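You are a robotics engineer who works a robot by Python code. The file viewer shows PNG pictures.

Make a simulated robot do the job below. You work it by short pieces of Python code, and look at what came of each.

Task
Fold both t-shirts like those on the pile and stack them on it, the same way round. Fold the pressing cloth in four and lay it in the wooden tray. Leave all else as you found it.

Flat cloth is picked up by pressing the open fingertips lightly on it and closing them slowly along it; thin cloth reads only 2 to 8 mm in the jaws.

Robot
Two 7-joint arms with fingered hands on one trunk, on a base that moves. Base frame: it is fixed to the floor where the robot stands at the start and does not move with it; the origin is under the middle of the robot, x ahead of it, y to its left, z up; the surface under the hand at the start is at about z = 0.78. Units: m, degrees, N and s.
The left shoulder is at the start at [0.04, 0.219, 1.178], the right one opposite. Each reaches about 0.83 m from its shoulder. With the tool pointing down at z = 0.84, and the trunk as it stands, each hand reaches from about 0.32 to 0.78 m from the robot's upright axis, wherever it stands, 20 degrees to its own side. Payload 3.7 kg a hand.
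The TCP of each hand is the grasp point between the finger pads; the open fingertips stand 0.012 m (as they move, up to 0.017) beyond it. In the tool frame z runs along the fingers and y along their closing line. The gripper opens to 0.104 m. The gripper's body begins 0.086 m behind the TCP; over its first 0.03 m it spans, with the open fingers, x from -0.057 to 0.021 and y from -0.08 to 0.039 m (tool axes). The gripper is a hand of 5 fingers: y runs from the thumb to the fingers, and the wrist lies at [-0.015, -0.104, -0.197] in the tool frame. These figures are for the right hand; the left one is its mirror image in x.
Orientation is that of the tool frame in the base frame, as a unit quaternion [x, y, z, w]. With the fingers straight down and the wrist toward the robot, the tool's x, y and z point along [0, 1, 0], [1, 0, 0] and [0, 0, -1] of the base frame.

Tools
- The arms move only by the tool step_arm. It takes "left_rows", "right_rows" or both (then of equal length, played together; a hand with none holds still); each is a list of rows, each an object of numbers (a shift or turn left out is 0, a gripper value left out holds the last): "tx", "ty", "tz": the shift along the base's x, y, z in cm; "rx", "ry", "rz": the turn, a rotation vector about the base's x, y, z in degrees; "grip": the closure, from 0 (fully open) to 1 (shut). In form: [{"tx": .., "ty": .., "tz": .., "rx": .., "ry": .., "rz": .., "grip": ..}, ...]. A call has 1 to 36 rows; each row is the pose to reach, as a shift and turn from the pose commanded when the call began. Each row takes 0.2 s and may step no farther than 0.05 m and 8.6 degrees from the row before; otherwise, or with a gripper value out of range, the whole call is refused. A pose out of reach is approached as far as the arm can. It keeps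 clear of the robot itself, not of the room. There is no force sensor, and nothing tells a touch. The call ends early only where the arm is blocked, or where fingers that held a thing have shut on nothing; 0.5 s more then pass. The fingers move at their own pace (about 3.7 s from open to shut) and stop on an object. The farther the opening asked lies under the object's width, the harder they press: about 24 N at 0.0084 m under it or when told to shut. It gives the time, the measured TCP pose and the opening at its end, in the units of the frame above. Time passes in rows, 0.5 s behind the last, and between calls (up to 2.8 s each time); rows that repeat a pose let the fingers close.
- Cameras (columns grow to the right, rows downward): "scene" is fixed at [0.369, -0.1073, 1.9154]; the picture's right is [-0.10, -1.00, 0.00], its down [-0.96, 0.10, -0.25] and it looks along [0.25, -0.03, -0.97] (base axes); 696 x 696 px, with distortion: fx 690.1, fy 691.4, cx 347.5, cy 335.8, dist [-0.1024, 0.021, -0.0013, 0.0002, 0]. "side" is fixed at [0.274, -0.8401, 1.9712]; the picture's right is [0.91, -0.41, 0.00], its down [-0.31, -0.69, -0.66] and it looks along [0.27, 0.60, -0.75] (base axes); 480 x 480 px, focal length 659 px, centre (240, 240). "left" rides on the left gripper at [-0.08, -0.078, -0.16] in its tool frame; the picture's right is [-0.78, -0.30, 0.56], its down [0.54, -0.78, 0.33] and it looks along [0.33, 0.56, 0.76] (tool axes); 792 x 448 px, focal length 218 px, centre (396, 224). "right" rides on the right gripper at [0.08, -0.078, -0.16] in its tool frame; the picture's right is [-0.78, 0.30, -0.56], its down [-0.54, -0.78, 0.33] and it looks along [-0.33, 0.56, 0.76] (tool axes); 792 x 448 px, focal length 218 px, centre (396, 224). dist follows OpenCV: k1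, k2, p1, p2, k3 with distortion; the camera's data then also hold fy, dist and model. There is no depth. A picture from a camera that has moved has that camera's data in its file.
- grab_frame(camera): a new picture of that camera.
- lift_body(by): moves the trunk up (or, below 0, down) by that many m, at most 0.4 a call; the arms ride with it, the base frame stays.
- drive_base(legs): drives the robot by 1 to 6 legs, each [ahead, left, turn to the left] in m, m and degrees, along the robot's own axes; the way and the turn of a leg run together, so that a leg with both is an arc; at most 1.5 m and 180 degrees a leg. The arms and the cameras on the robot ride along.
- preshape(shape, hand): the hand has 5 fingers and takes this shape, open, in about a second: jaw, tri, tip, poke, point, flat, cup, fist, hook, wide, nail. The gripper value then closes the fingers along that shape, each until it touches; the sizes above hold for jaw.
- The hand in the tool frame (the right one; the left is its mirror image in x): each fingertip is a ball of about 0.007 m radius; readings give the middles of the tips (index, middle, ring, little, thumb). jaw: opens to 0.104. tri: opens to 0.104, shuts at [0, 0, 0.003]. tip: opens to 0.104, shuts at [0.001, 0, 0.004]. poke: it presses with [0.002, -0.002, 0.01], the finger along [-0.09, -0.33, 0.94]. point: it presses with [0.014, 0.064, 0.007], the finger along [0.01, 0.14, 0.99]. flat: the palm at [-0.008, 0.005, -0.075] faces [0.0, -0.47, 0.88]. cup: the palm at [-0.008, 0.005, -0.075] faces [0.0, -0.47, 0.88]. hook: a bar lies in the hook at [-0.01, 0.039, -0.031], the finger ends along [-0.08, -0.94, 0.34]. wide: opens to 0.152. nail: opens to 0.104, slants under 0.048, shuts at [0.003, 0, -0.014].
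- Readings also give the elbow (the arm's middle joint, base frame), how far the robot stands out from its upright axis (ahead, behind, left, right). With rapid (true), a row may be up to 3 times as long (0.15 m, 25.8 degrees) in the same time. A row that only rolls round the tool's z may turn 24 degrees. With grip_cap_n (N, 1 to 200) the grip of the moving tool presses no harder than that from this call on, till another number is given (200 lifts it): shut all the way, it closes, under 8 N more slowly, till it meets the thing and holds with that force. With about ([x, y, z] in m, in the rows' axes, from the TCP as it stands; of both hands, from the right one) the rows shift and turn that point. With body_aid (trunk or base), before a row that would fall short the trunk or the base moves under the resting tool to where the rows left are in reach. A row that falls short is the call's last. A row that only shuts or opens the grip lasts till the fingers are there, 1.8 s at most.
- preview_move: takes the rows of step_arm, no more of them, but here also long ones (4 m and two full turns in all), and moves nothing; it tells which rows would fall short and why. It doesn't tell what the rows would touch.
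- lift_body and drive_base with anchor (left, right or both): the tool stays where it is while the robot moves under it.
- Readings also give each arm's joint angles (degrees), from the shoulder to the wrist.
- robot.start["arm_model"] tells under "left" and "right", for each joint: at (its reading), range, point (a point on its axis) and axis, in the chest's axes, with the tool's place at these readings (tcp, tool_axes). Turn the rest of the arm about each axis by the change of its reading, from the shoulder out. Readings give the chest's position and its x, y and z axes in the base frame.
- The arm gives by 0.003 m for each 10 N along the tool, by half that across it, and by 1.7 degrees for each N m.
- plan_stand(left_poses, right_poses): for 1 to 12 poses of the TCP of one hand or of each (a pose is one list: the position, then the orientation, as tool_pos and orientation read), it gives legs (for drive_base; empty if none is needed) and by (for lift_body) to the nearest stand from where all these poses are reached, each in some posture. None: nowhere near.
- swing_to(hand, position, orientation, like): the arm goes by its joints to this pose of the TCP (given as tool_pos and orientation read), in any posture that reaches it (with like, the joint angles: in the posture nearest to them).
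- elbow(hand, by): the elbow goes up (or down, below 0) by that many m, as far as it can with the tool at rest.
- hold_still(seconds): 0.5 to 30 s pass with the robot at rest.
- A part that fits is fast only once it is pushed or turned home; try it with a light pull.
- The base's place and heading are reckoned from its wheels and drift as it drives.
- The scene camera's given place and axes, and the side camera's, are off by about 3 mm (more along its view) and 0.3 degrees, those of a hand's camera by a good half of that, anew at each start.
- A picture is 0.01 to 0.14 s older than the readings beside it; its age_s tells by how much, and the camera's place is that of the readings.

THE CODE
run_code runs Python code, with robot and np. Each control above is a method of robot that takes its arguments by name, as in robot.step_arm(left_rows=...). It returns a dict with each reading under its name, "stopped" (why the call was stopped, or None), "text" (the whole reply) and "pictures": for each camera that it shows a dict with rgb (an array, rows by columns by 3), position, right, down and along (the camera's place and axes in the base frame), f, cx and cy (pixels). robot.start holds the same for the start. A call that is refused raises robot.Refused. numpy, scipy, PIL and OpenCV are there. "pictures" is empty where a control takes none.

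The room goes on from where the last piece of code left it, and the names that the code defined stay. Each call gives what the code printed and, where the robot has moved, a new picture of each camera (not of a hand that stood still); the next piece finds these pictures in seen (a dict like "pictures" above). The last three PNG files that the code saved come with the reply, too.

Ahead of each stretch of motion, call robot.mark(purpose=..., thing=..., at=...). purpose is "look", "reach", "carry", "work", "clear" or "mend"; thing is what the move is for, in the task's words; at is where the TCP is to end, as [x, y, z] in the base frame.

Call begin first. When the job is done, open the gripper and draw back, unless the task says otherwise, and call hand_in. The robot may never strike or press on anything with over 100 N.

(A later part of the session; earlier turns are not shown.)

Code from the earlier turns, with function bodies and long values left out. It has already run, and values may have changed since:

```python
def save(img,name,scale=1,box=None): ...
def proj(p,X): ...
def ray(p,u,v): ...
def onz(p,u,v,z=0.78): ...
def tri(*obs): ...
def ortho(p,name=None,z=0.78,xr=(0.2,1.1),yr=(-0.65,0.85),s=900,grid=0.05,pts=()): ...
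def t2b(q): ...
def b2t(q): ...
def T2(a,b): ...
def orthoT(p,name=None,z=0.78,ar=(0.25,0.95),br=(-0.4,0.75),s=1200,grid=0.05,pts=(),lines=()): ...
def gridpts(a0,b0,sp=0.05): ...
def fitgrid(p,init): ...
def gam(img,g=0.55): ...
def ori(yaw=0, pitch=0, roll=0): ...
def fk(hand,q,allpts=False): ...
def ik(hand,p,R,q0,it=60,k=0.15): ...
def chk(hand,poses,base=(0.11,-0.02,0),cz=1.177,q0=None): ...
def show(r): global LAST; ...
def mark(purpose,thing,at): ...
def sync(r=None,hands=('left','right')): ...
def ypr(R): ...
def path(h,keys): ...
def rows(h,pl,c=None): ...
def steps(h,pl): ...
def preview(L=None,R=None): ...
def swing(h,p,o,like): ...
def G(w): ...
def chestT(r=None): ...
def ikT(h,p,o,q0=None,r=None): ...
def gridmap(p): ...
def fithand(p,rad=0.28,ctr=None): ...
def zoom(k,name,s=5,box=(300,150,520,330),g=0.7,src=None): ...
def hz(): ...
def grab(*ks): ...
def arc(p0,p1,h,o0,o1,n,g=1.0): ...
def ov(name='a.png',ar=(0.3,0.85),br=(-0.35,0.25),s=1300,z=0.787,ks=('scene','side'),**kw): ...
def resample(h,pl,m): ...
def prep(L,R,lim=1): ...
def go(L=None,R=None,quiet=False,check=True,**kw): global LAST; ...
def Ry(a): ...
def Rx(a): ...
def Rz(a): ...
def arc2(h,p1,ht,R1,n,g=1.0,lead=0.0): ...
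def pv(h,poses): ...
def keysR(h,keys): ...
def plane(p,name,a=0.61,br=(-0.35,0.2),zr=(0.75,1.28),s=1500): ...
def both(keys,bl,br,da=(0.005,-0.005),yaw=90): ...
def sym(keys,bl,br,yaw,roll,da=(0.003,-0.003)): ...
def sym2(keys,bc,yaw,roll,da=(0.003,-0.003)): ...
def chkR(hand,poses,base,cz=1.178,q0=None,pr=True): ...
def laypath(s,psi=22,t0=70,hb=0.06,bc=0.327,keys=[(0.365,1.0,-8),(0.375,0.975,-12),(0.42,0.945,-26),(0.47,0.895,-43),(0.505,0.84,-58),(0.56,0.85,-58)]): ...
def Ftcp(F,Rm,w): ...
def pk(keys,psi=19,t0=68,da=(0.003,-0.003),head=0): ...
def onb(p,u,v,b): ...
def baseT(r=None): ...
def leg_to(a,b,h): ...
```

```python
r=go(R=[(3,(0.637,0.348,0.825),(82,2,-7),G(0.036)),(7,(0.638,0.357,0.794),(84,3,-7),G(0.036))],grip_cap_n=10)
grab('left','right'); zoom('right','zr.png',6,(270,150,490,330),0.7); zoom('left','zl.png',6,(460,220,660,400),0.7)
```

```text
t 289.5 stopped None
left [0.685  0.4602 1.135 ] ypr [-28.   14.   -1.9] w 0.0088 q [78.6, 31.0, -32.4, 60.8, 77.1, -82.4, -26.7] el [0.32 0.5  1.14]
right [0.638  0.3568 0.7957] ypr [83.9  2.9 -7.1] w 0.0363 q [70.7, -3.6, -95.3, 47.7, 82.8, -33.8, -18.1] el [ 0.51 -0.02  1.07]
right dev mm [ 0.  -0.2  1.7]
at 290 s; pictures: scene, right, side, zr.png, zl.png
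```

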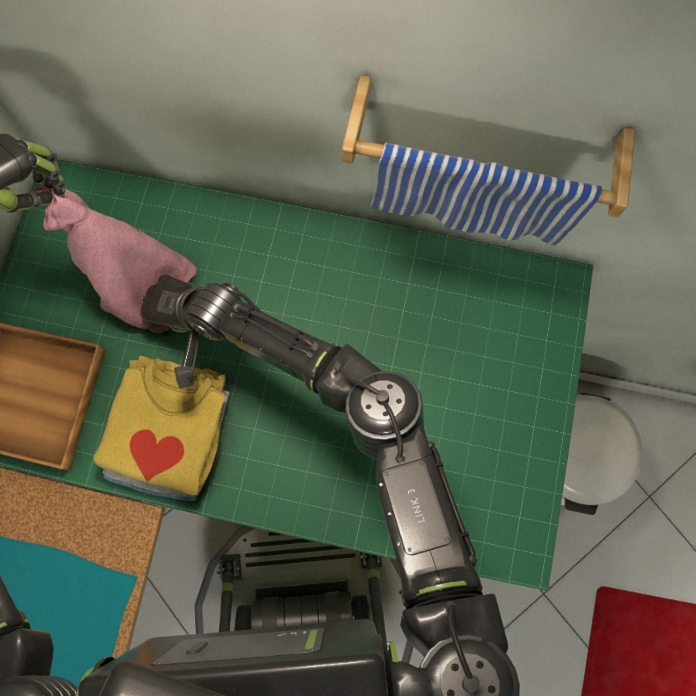

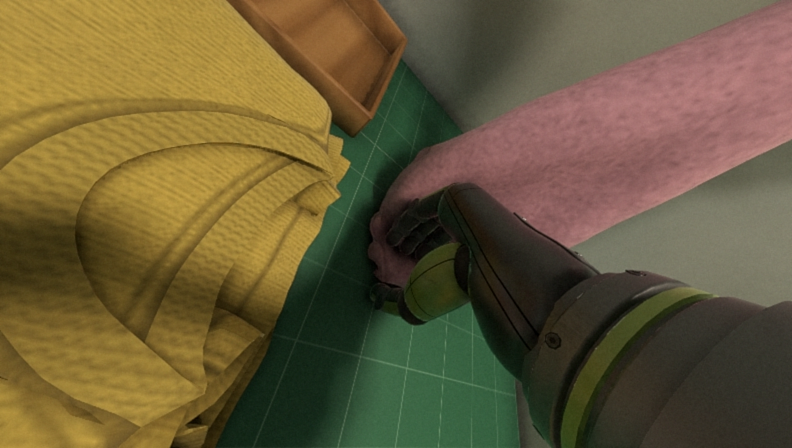

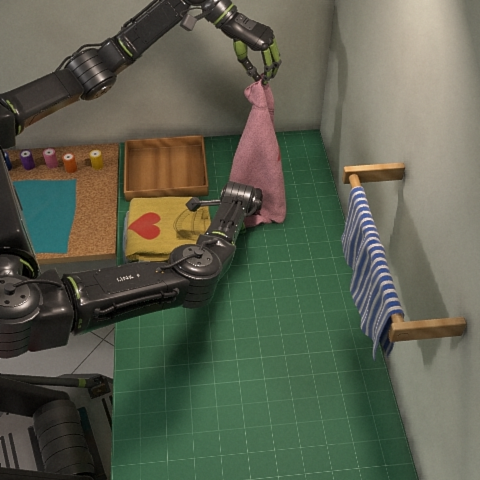

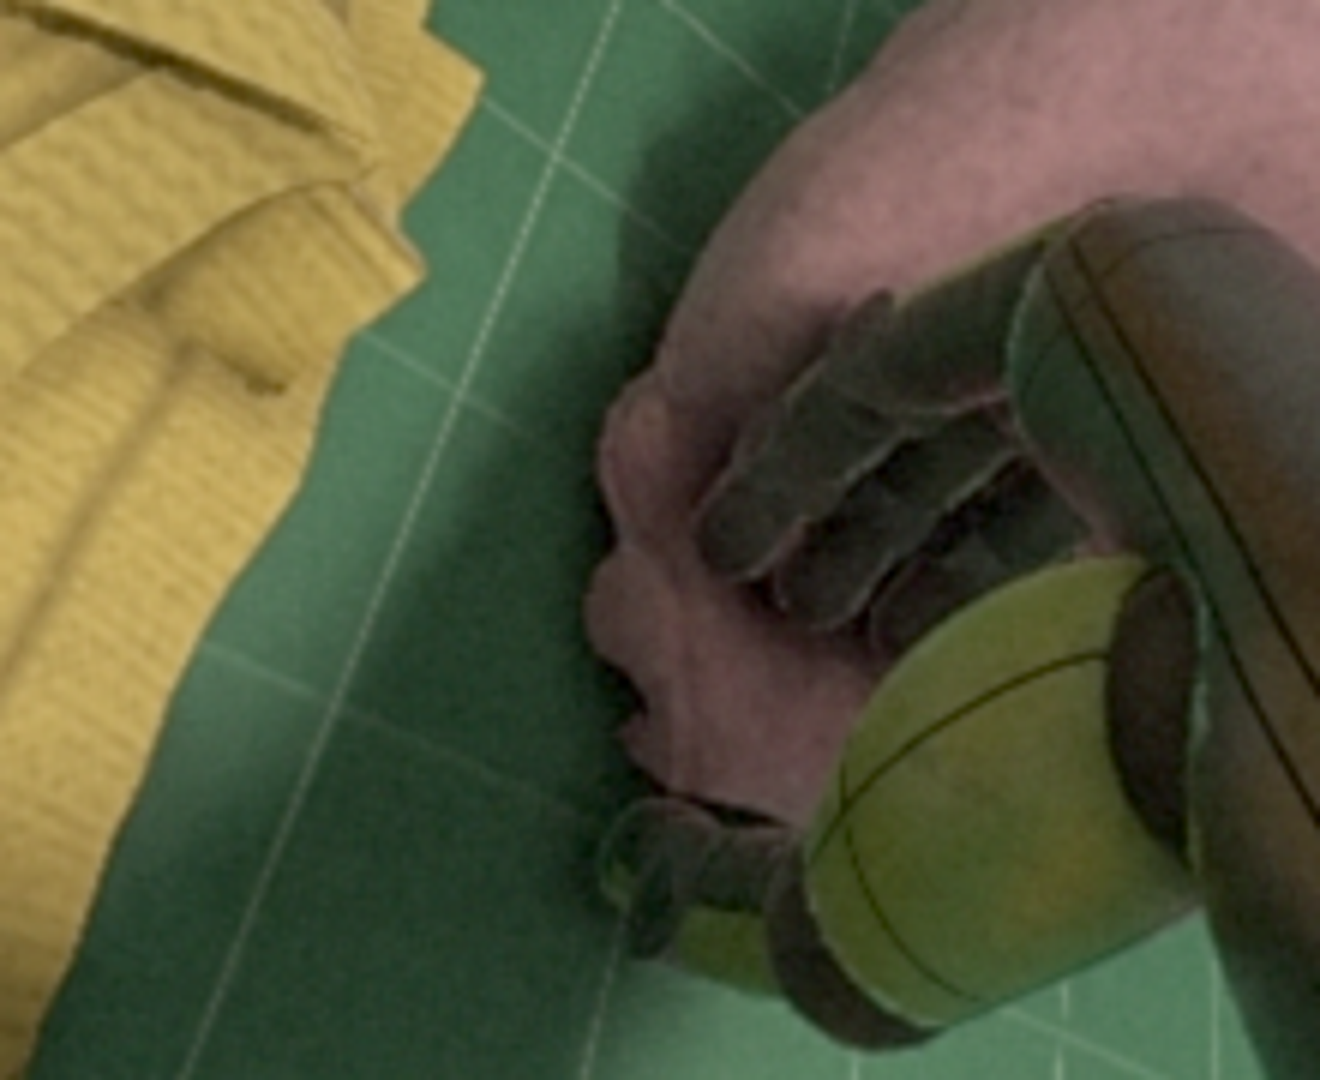

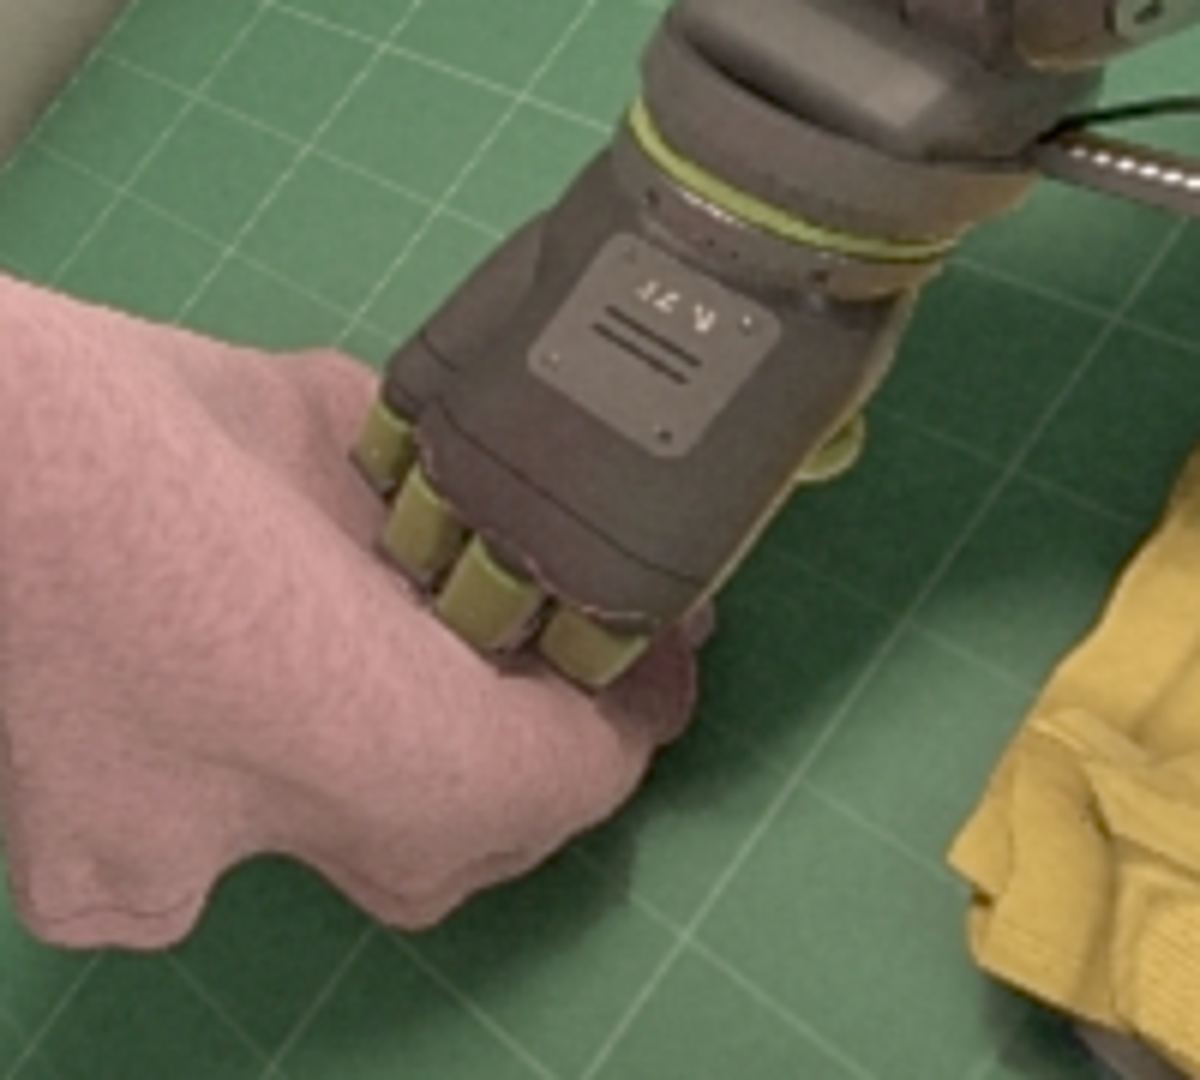

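```python
mark('work','pink t-shirt, pinch right hem corner',(0.638,0.361,0.7935))
r=go(R=[(8,(0.638,0.361,0.7935),None,1.0),(10,None,None,1.0)],grip_cap_n=10)
grab('left','right'); zoom('right','zr.png',6,(270,150,490,330),0.7)
print(r['right_fingertips'])
```

```text
t 293.1 stopped None
left [0.6854 0.4603 1.1348] ypr [-28.   14.   -1.9] w 0.0088 q [78.6, 30.9, -32.4, 60.8, 77.1, -82.3, -26.7] el [0.32 0.5  1.14]
right [0.6386 0.3613 0.7955] ypr [83.9  3.  -7.2] w 0.0092 q [70.5, -4.5, -94.9, 46.2, 83.2, -33.8, -19.1] el [ 0.5  -0.01  1.07]
right dev mm [0.6 0.3 2. ]
[[0.0056, 0.0093, 0.003], [-0.0109, 0.0107, 0.0025], [-0.0276, 0.0069, 0.0006], [-0.0423, 0.0077, -0.0117], [0.0007, -0.0057, 0.0016]]
at 293 s; pictures: scene, right, side, zr.png
```

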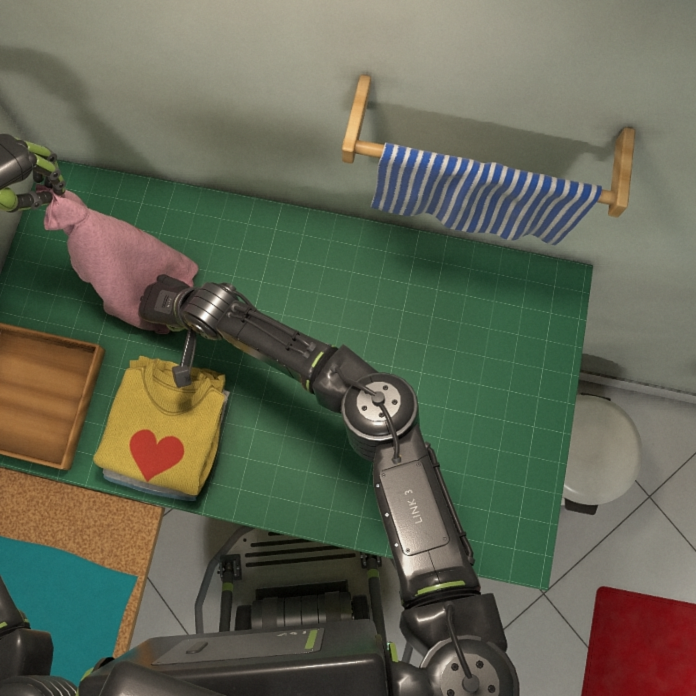

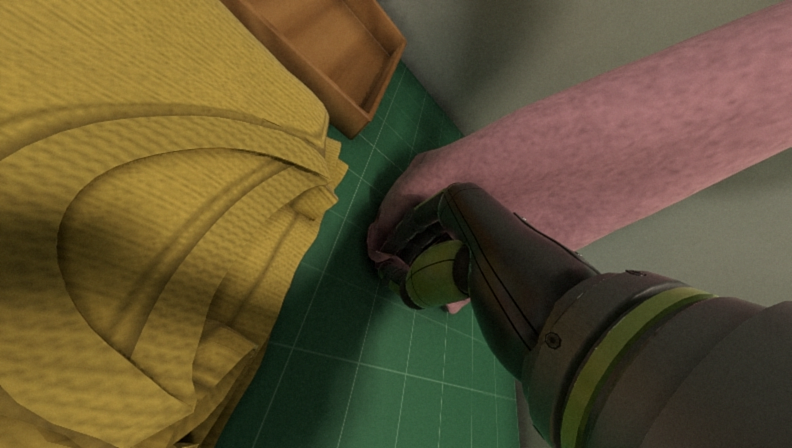

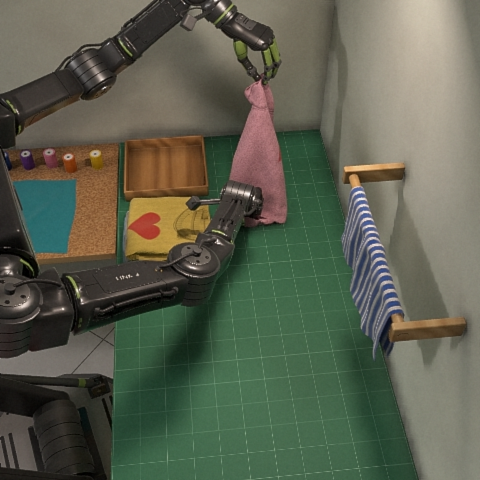

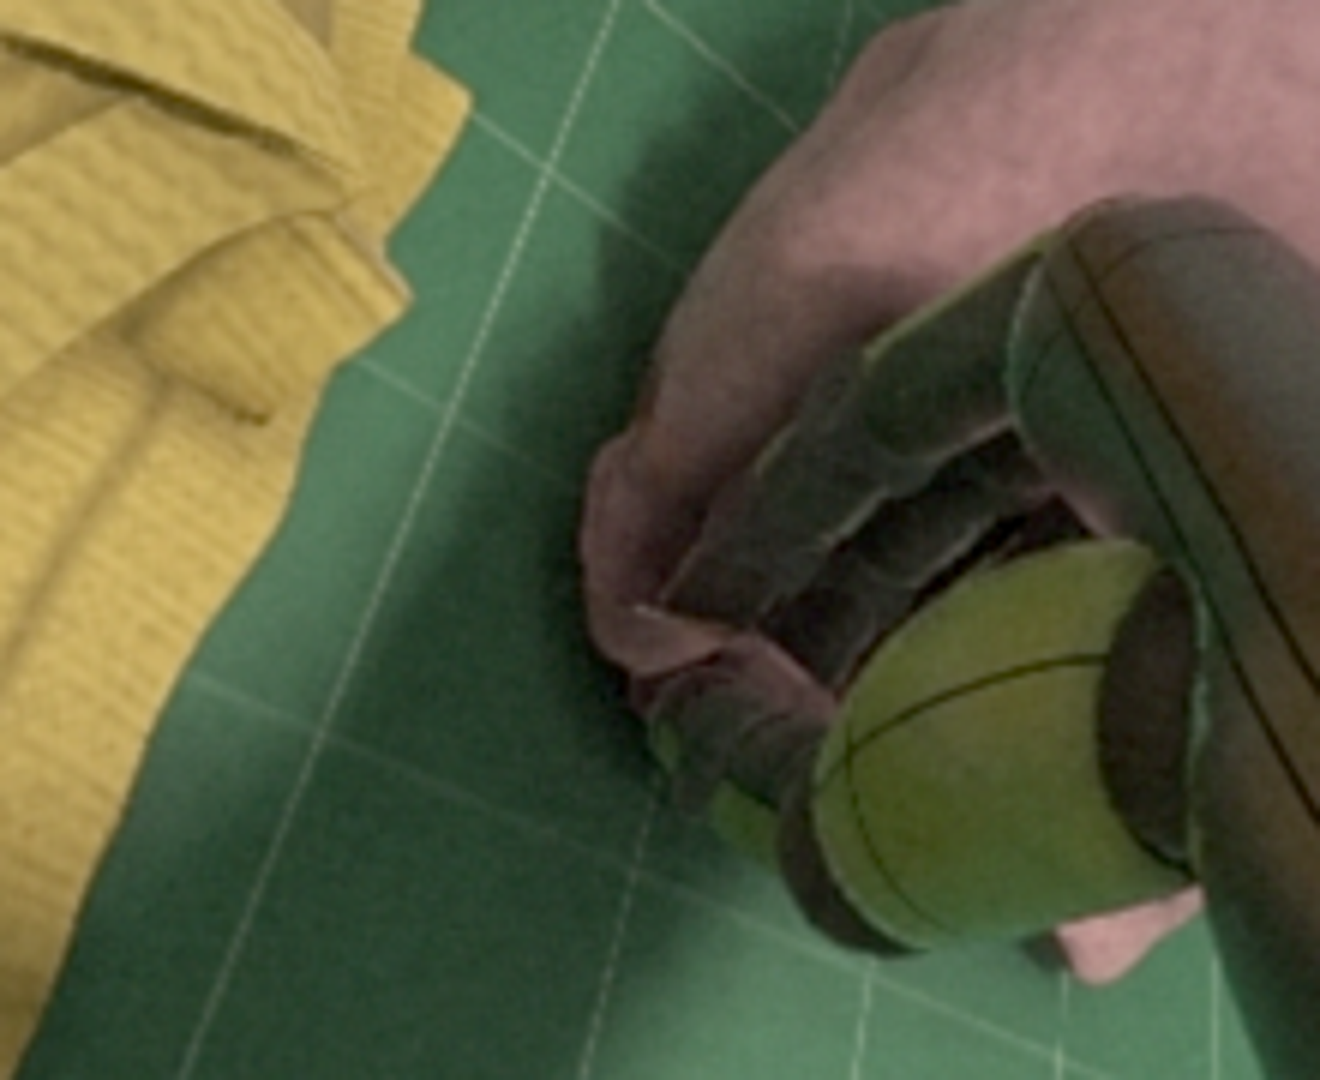

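```python
mark('carry','pink t-shirt, to the free part of the table',(0.48,-0.2,0.805))
r=go(L=[(3,(0.68,0.43,1.15),(-28,12,-2),None),(14,(0.645,0.17,1.14),(-20,5,-2),None)],
     R=[(3,(0.64,0.33,0.815),(84,3,-7),None),(14,(0.61,0.01,0.82),(95,3,-4),None)],grip_cap_n=10)
grab('left','right','scene','side')
zoom('side','z.png',4,(150,130,370,400),0.8)
```

```text
t 297.2 stopped None
left [0.6456 0.1699 1.1399] ypr [-20.3   5.1  -2. ] w 0.0087 q [81.7, 10.8, -48.9, 90.2, 58.2, -91.5, 27.8] el [0.39 0.41 1.15]
right [0.6106 0.0093 0.8196] ypr [94.9  3.1 -4. ] w 0.0092 q [69.2, 58.2, -93.5, 100.5, 103.6, -38.1, -51.6] el [ 0.47 -0.34  1.11]
left dev mm [ 0.6 -0.1 -0.1]
right dev mm [ 0.6 -0.7 -0.4]
at 298 s; pictures: scene, right, left, side, z.png
```

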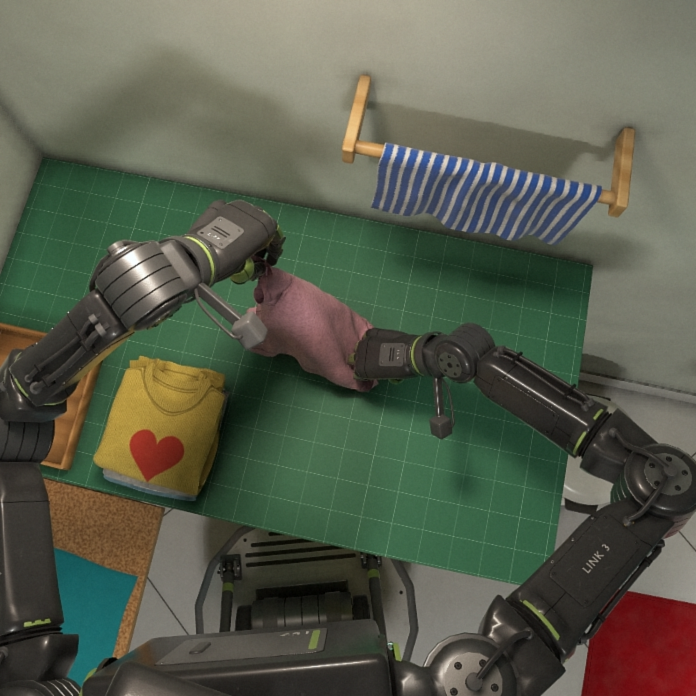

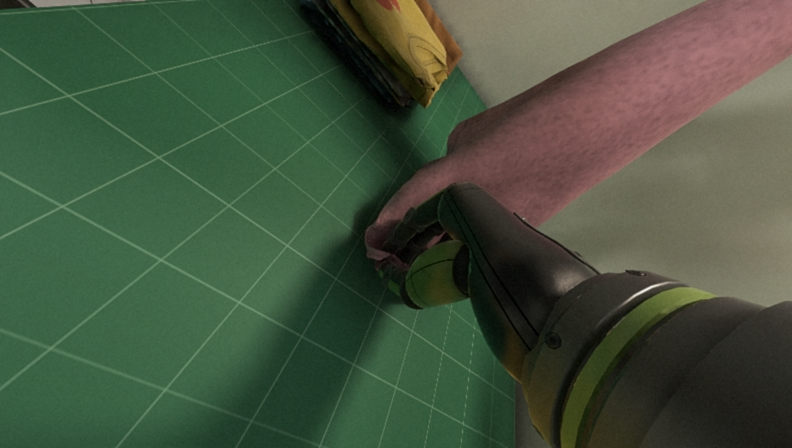

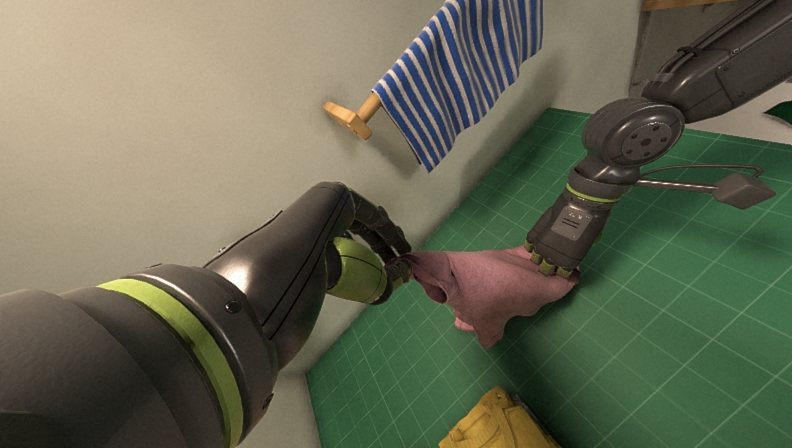

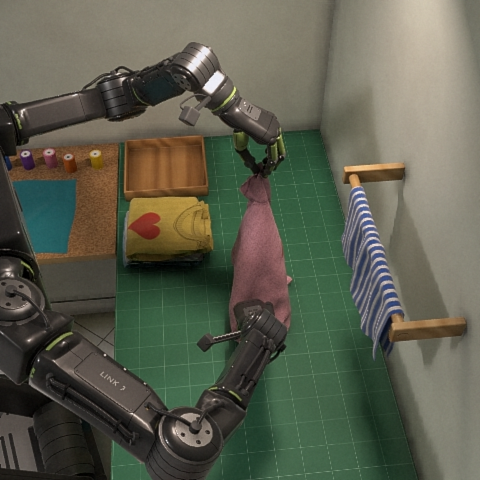

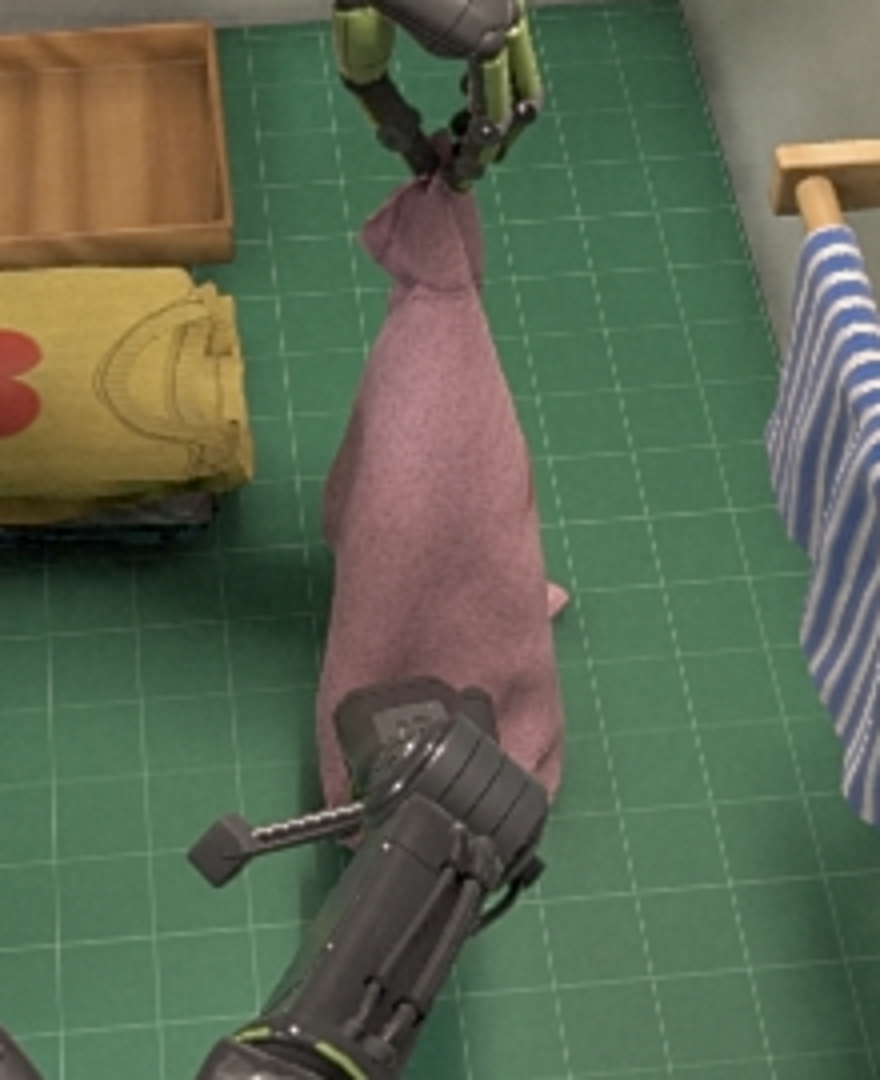

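```python
r=robot.drive_base(legs=[leg_to(0.119,-0.024,0)]); show(r); sync(r); print(baseT())
r=go(L=[(9,(0.50,0.02,1.105),(-22,-12,-2),None)],R=[(9,(0.475,-0.205,0.812),(86,3,-2),None)],grip_cap_n=10)
grab('left','right','scene','side')
zoom('side','z.png',4,(100,170,340,470),0.8)
ov('o.png',(0.35,0.75),(-0.28,0.2),1700,0.787,ks=('scene','right'))
```

```text
t 300.0 stopped None
left [ 0.6455 -0.0676  1.1403] ypr [-37.1   5.1  -2. ] w 0.0087 q [81.8, 10.8, -49.0, 90.2, 58.1, -91.8, 28.2] el [0.47 0.24 1.15]
right [ 0.5649 -0.2102  0.8201] ypr [77.7  3.1 -4. ] w 0.0092 q [69.3, 58.2, -93.5, 100.5, 103.6, -38.2, -51.4] el [ 0.33 -0.5   1.11]
[ 0.12133008 -0.02593959  0.        ]
t 302.4 stopped None
left [0.5003 0.0198 1.1047] ypr [-22.1 -12.1  -2.1] w 0.0087 q [95.1, 30.1, -66.4, 118.2, 84.0, -99.0, 64.9] el [0.44 0.34 1.21]
right [ 0.4747 -0.2053  0.8117] ypr [85.8  3.  -1.9] w 0.0092 q [66.5, 65.5, -96.6, 113.9, 101.1, -37.6, -53.9] el [ 0.29 -0.52  1.12]
left dev mm [ 0.3 -0.2 -0.3]
right dev mm [-0.3 -0.3 -0.3]
at 303 s; pictures: scene, right, left, side, z.png, o.png
```

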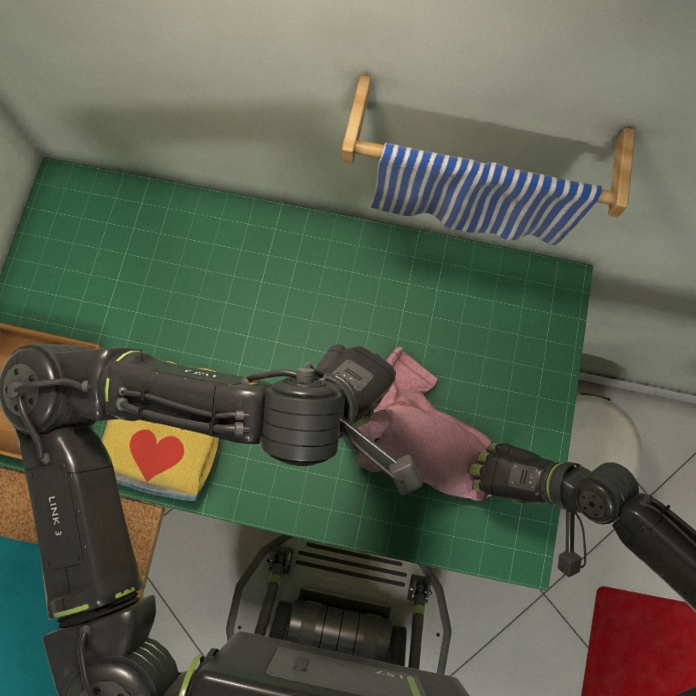

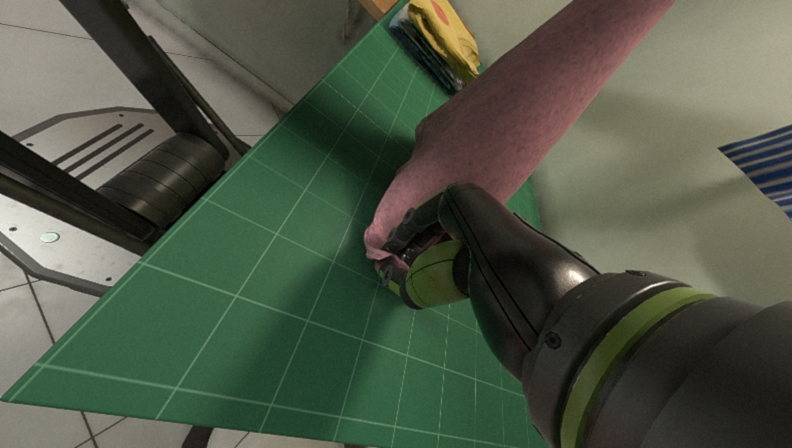

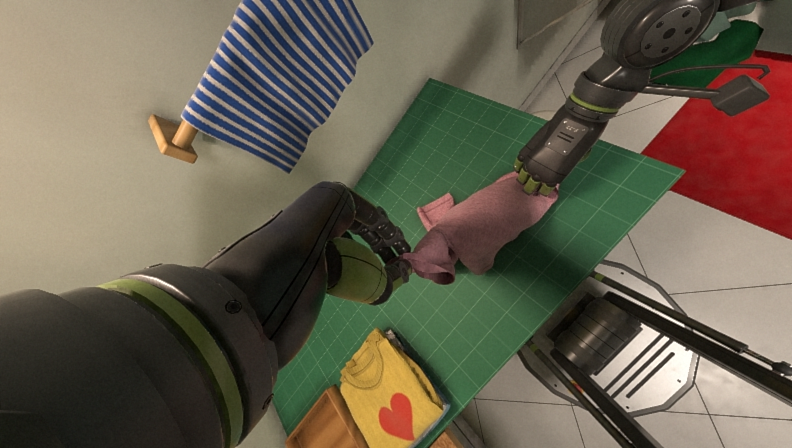

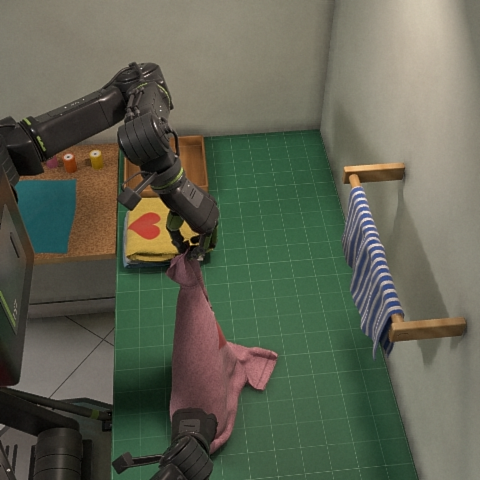

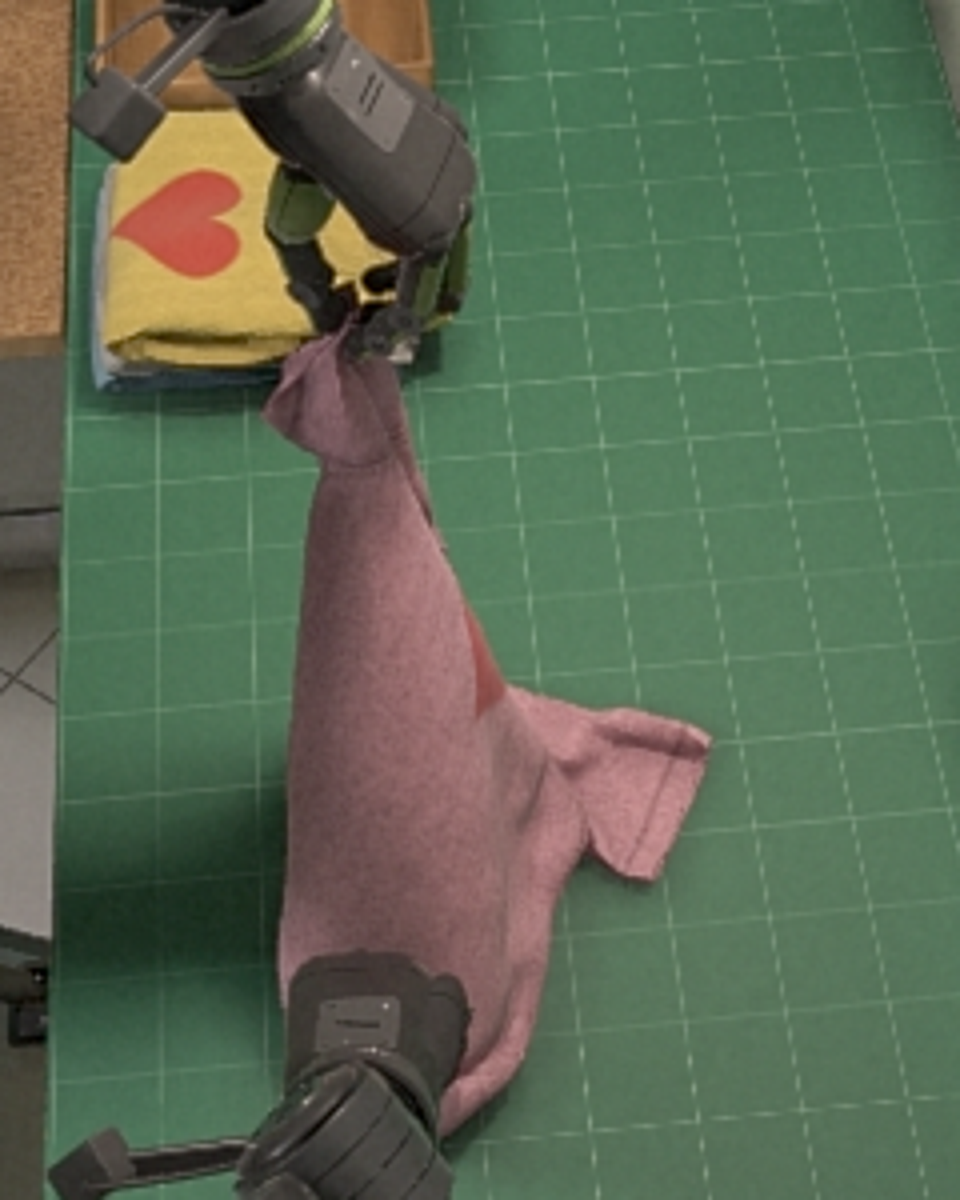

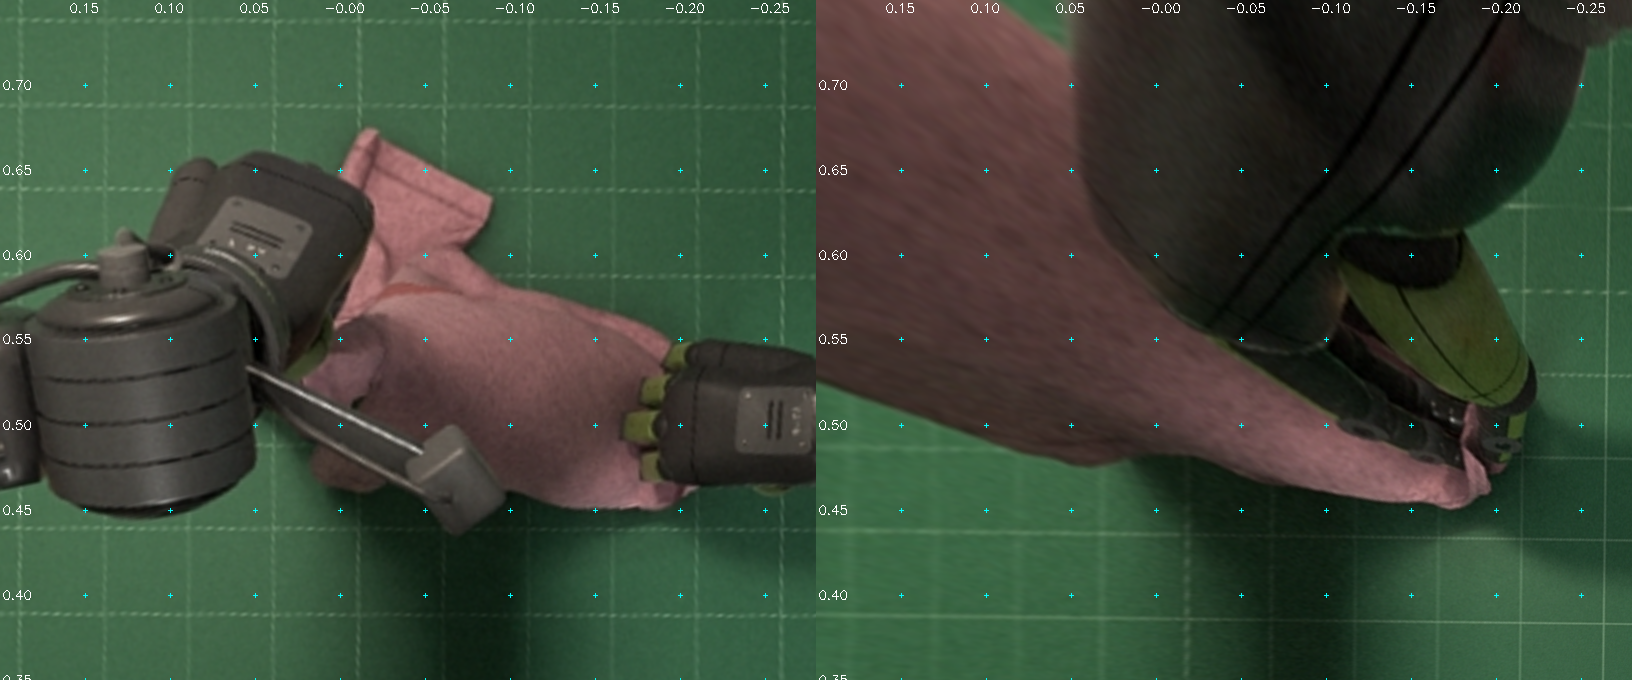

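```python
mark('work','pink t-shirt, lay the hem straight',(0.715,0.115,0.83))
r=go(L=[(3,(0.505,0.07,1.07),(-22,-12,-2),None),(8,(0.585,0.115,0.98),(-22,-8,-2),None),(15,(0.712,0.118,0.835),(-25,0,-2),None)],
     R=[(8,(0.47,-0.205,0.806),(88,3,-2),None)],grip_cap_n=10)
grab('left','right','scene','side')
zoom('side','z.png',4,(100,220,380,480),0.8)
ov('o.png',(0.35,0.85),(-0.28,0.22),1600,0.787,ks=('scene','side'))
```

```text
t 307.5 stopped None
left [0.7123 0.1181 0.835 ] ypr [-24.9   0.   -1.9] w 0.0085 q [63.7, 36.6, -75.7, 81.7, 57.1, -49.7, 24.0] el [0.4  0.37 1.07]
right [ 0.4697 -0.2051  0.8064] ypr [88.1  3.1 -2. ] w 0.0092 q [65.6, 65.4, -96.5, 113.6, 101.9, -38.0, -57.0] el [ 0.29 -0.52  1.11]
left dev mm [ 0.3  0.1 -0. ]
right dev mm [-0.3 -0.1  0.4]
at 308 s; pictures: scene, right, left, side, z.png, o.png
```

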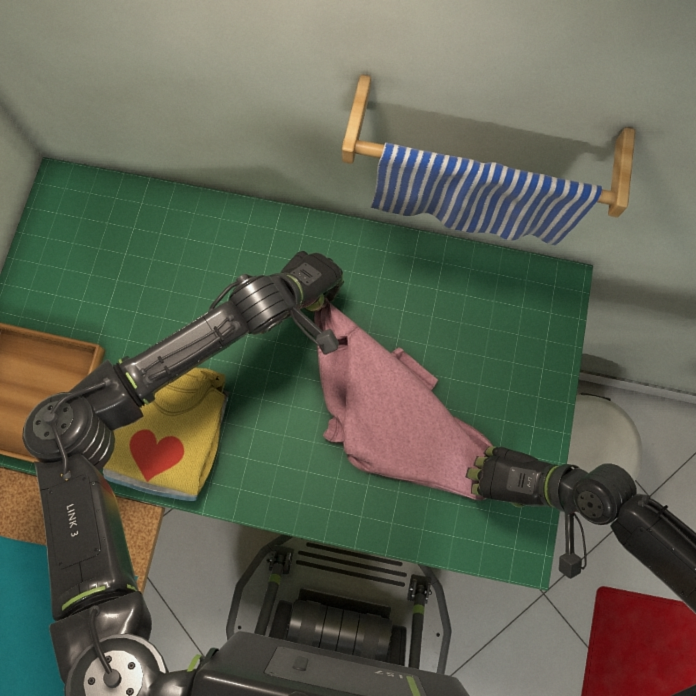

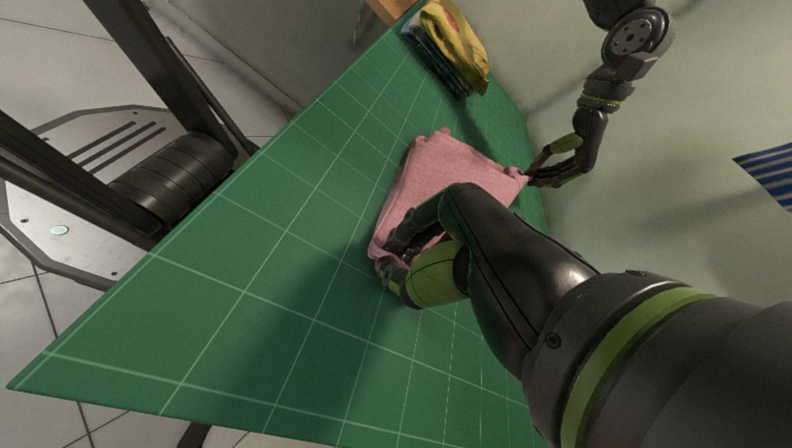

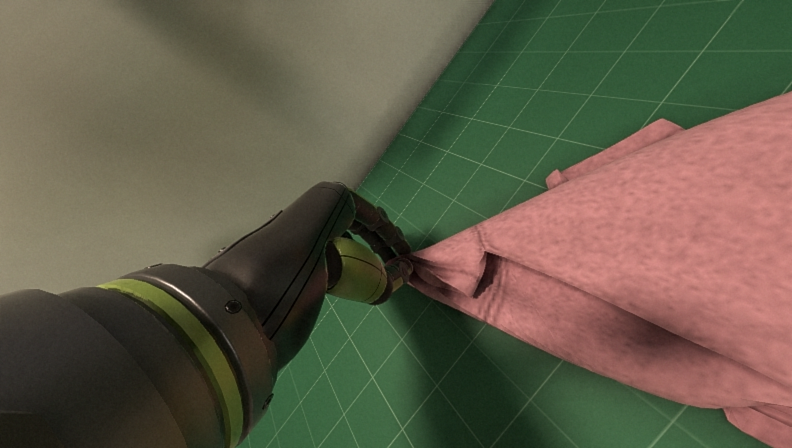

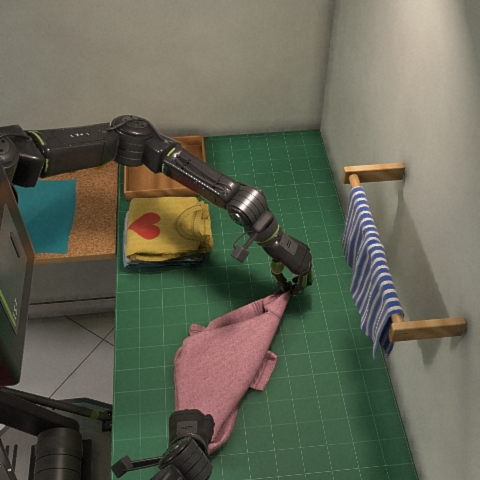

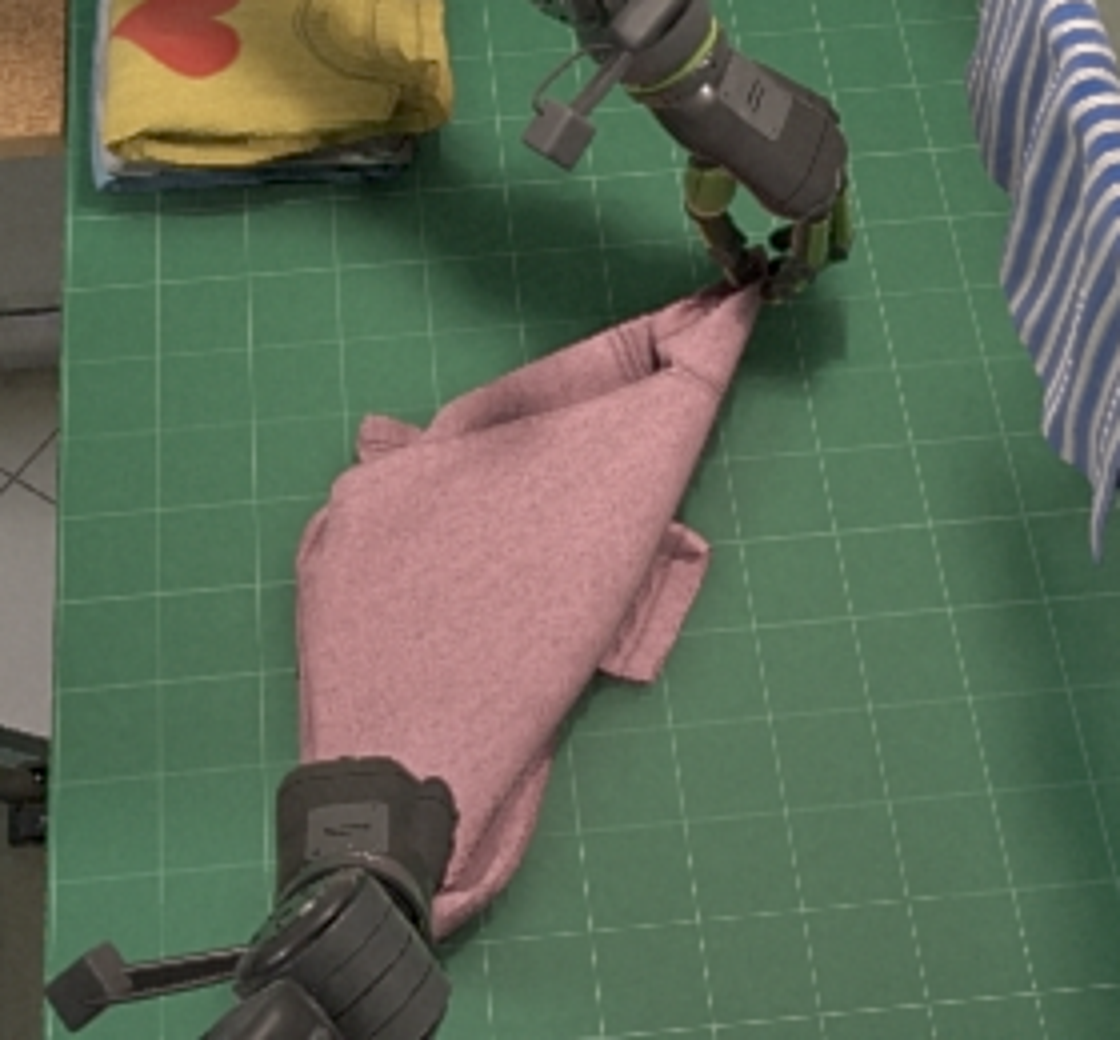

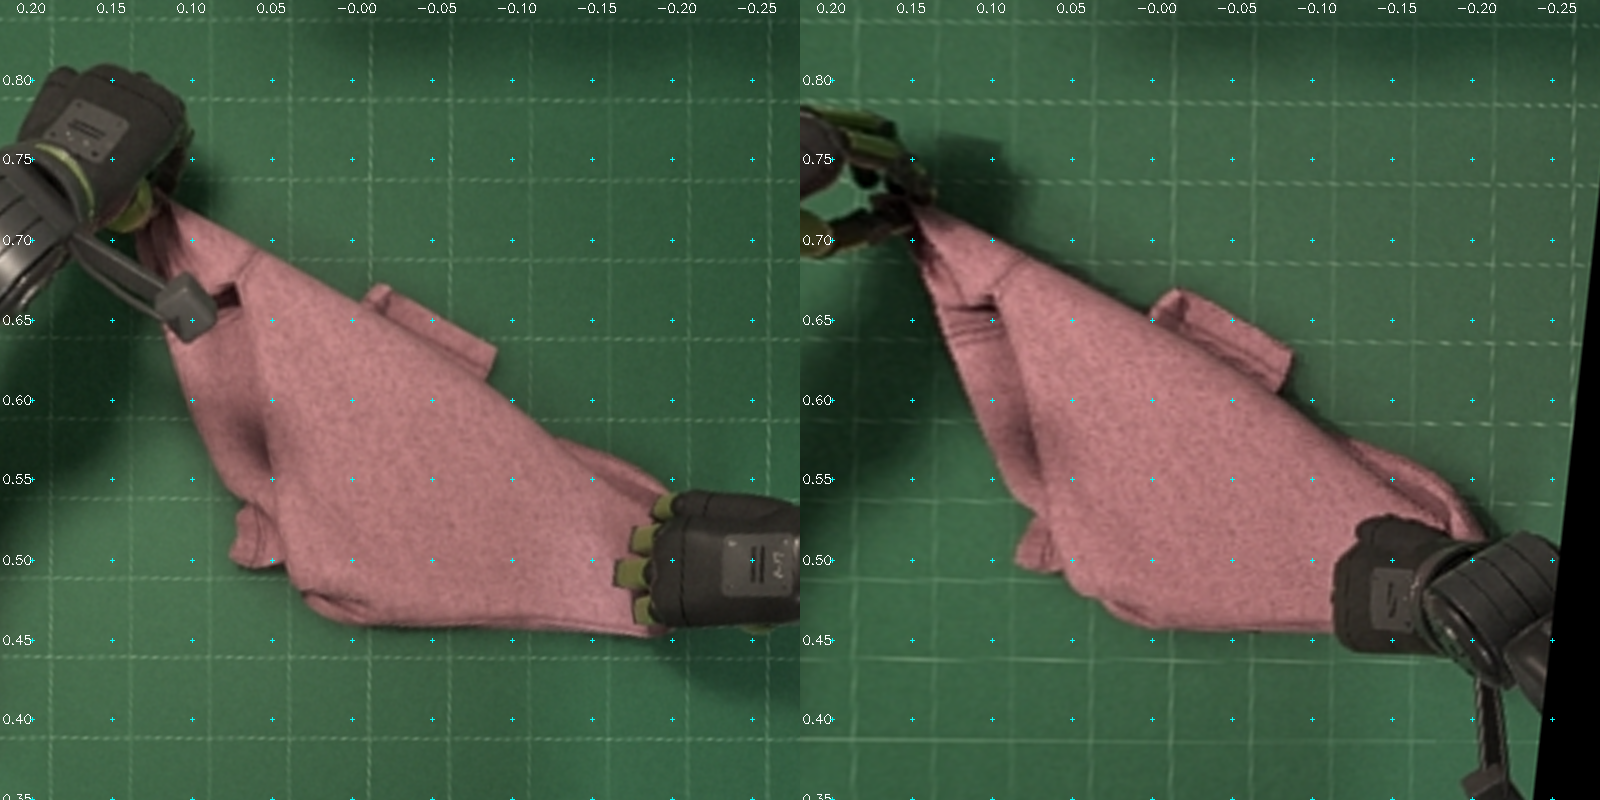

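```python
mark('clear','pink t-shirt, sleeve',(0.71,0.12,0.86))
r=go(L=[(2,(0.709,0.116,0.815),None,None),(6,(0.709,0.116,0.815),None,G(0.028)),(9,(0.70,0.122,0.865),(-32,0,-2),G(0.04))],quiet=True,grip_cap_n=10)
mark('reach','pink t-shirt, left hem corner',(0.475,0.025,0.794))
r=go(L=[(10,(0.478,0.04,0.845),(-88,2,2),G(0.044))])
grab('left','right','scene','side')
ov('o.png',(0.42,0.62),(-0.08,0.12),3600,0.79,ks=('left','side'))
zoom('left','zl.png',6,(340,150,560,330),0.8)
print(fithand(seen['left'],ctr=(0.45,0.1),rad=0.2),fithand(seen['right'],ctr=(0.42,-0.15),rad=0.2))
```

```text
t 312.0 stopped None
left [0.4779 0.0402 0.8444] ypr [-88.1   1.7   2.2] w 0.0437 q [60.2, 48.0, -82.1, 117.3, 79.5, -49.4, -25.6] el [0.36 0.42 1.07]
right [ 0.4696 -0.2052  0.8064] ypr [88.1  3.1 -2. ] w 0.0092 q [65.7, 65.3, -96.5, 113.5, 102.0, -38.1, -57.0] el [ 0.3  -0.52  1.11]
left dev mm [-0.1  0.2 -0.6]
(array([-3.000e-04, -6.100e-03, -3.000e-03,  7.799e-01,  5.400e-03,
       -7.000e-04]), -5.65) (array([-4.300e-03, -3.300e-03, -1.150e-02,  7.829e-01, -1.000e-04,
        5.400e-03]), -7.75)
at 312 s; pictures: scene, left, side, o.png, zl.png
```

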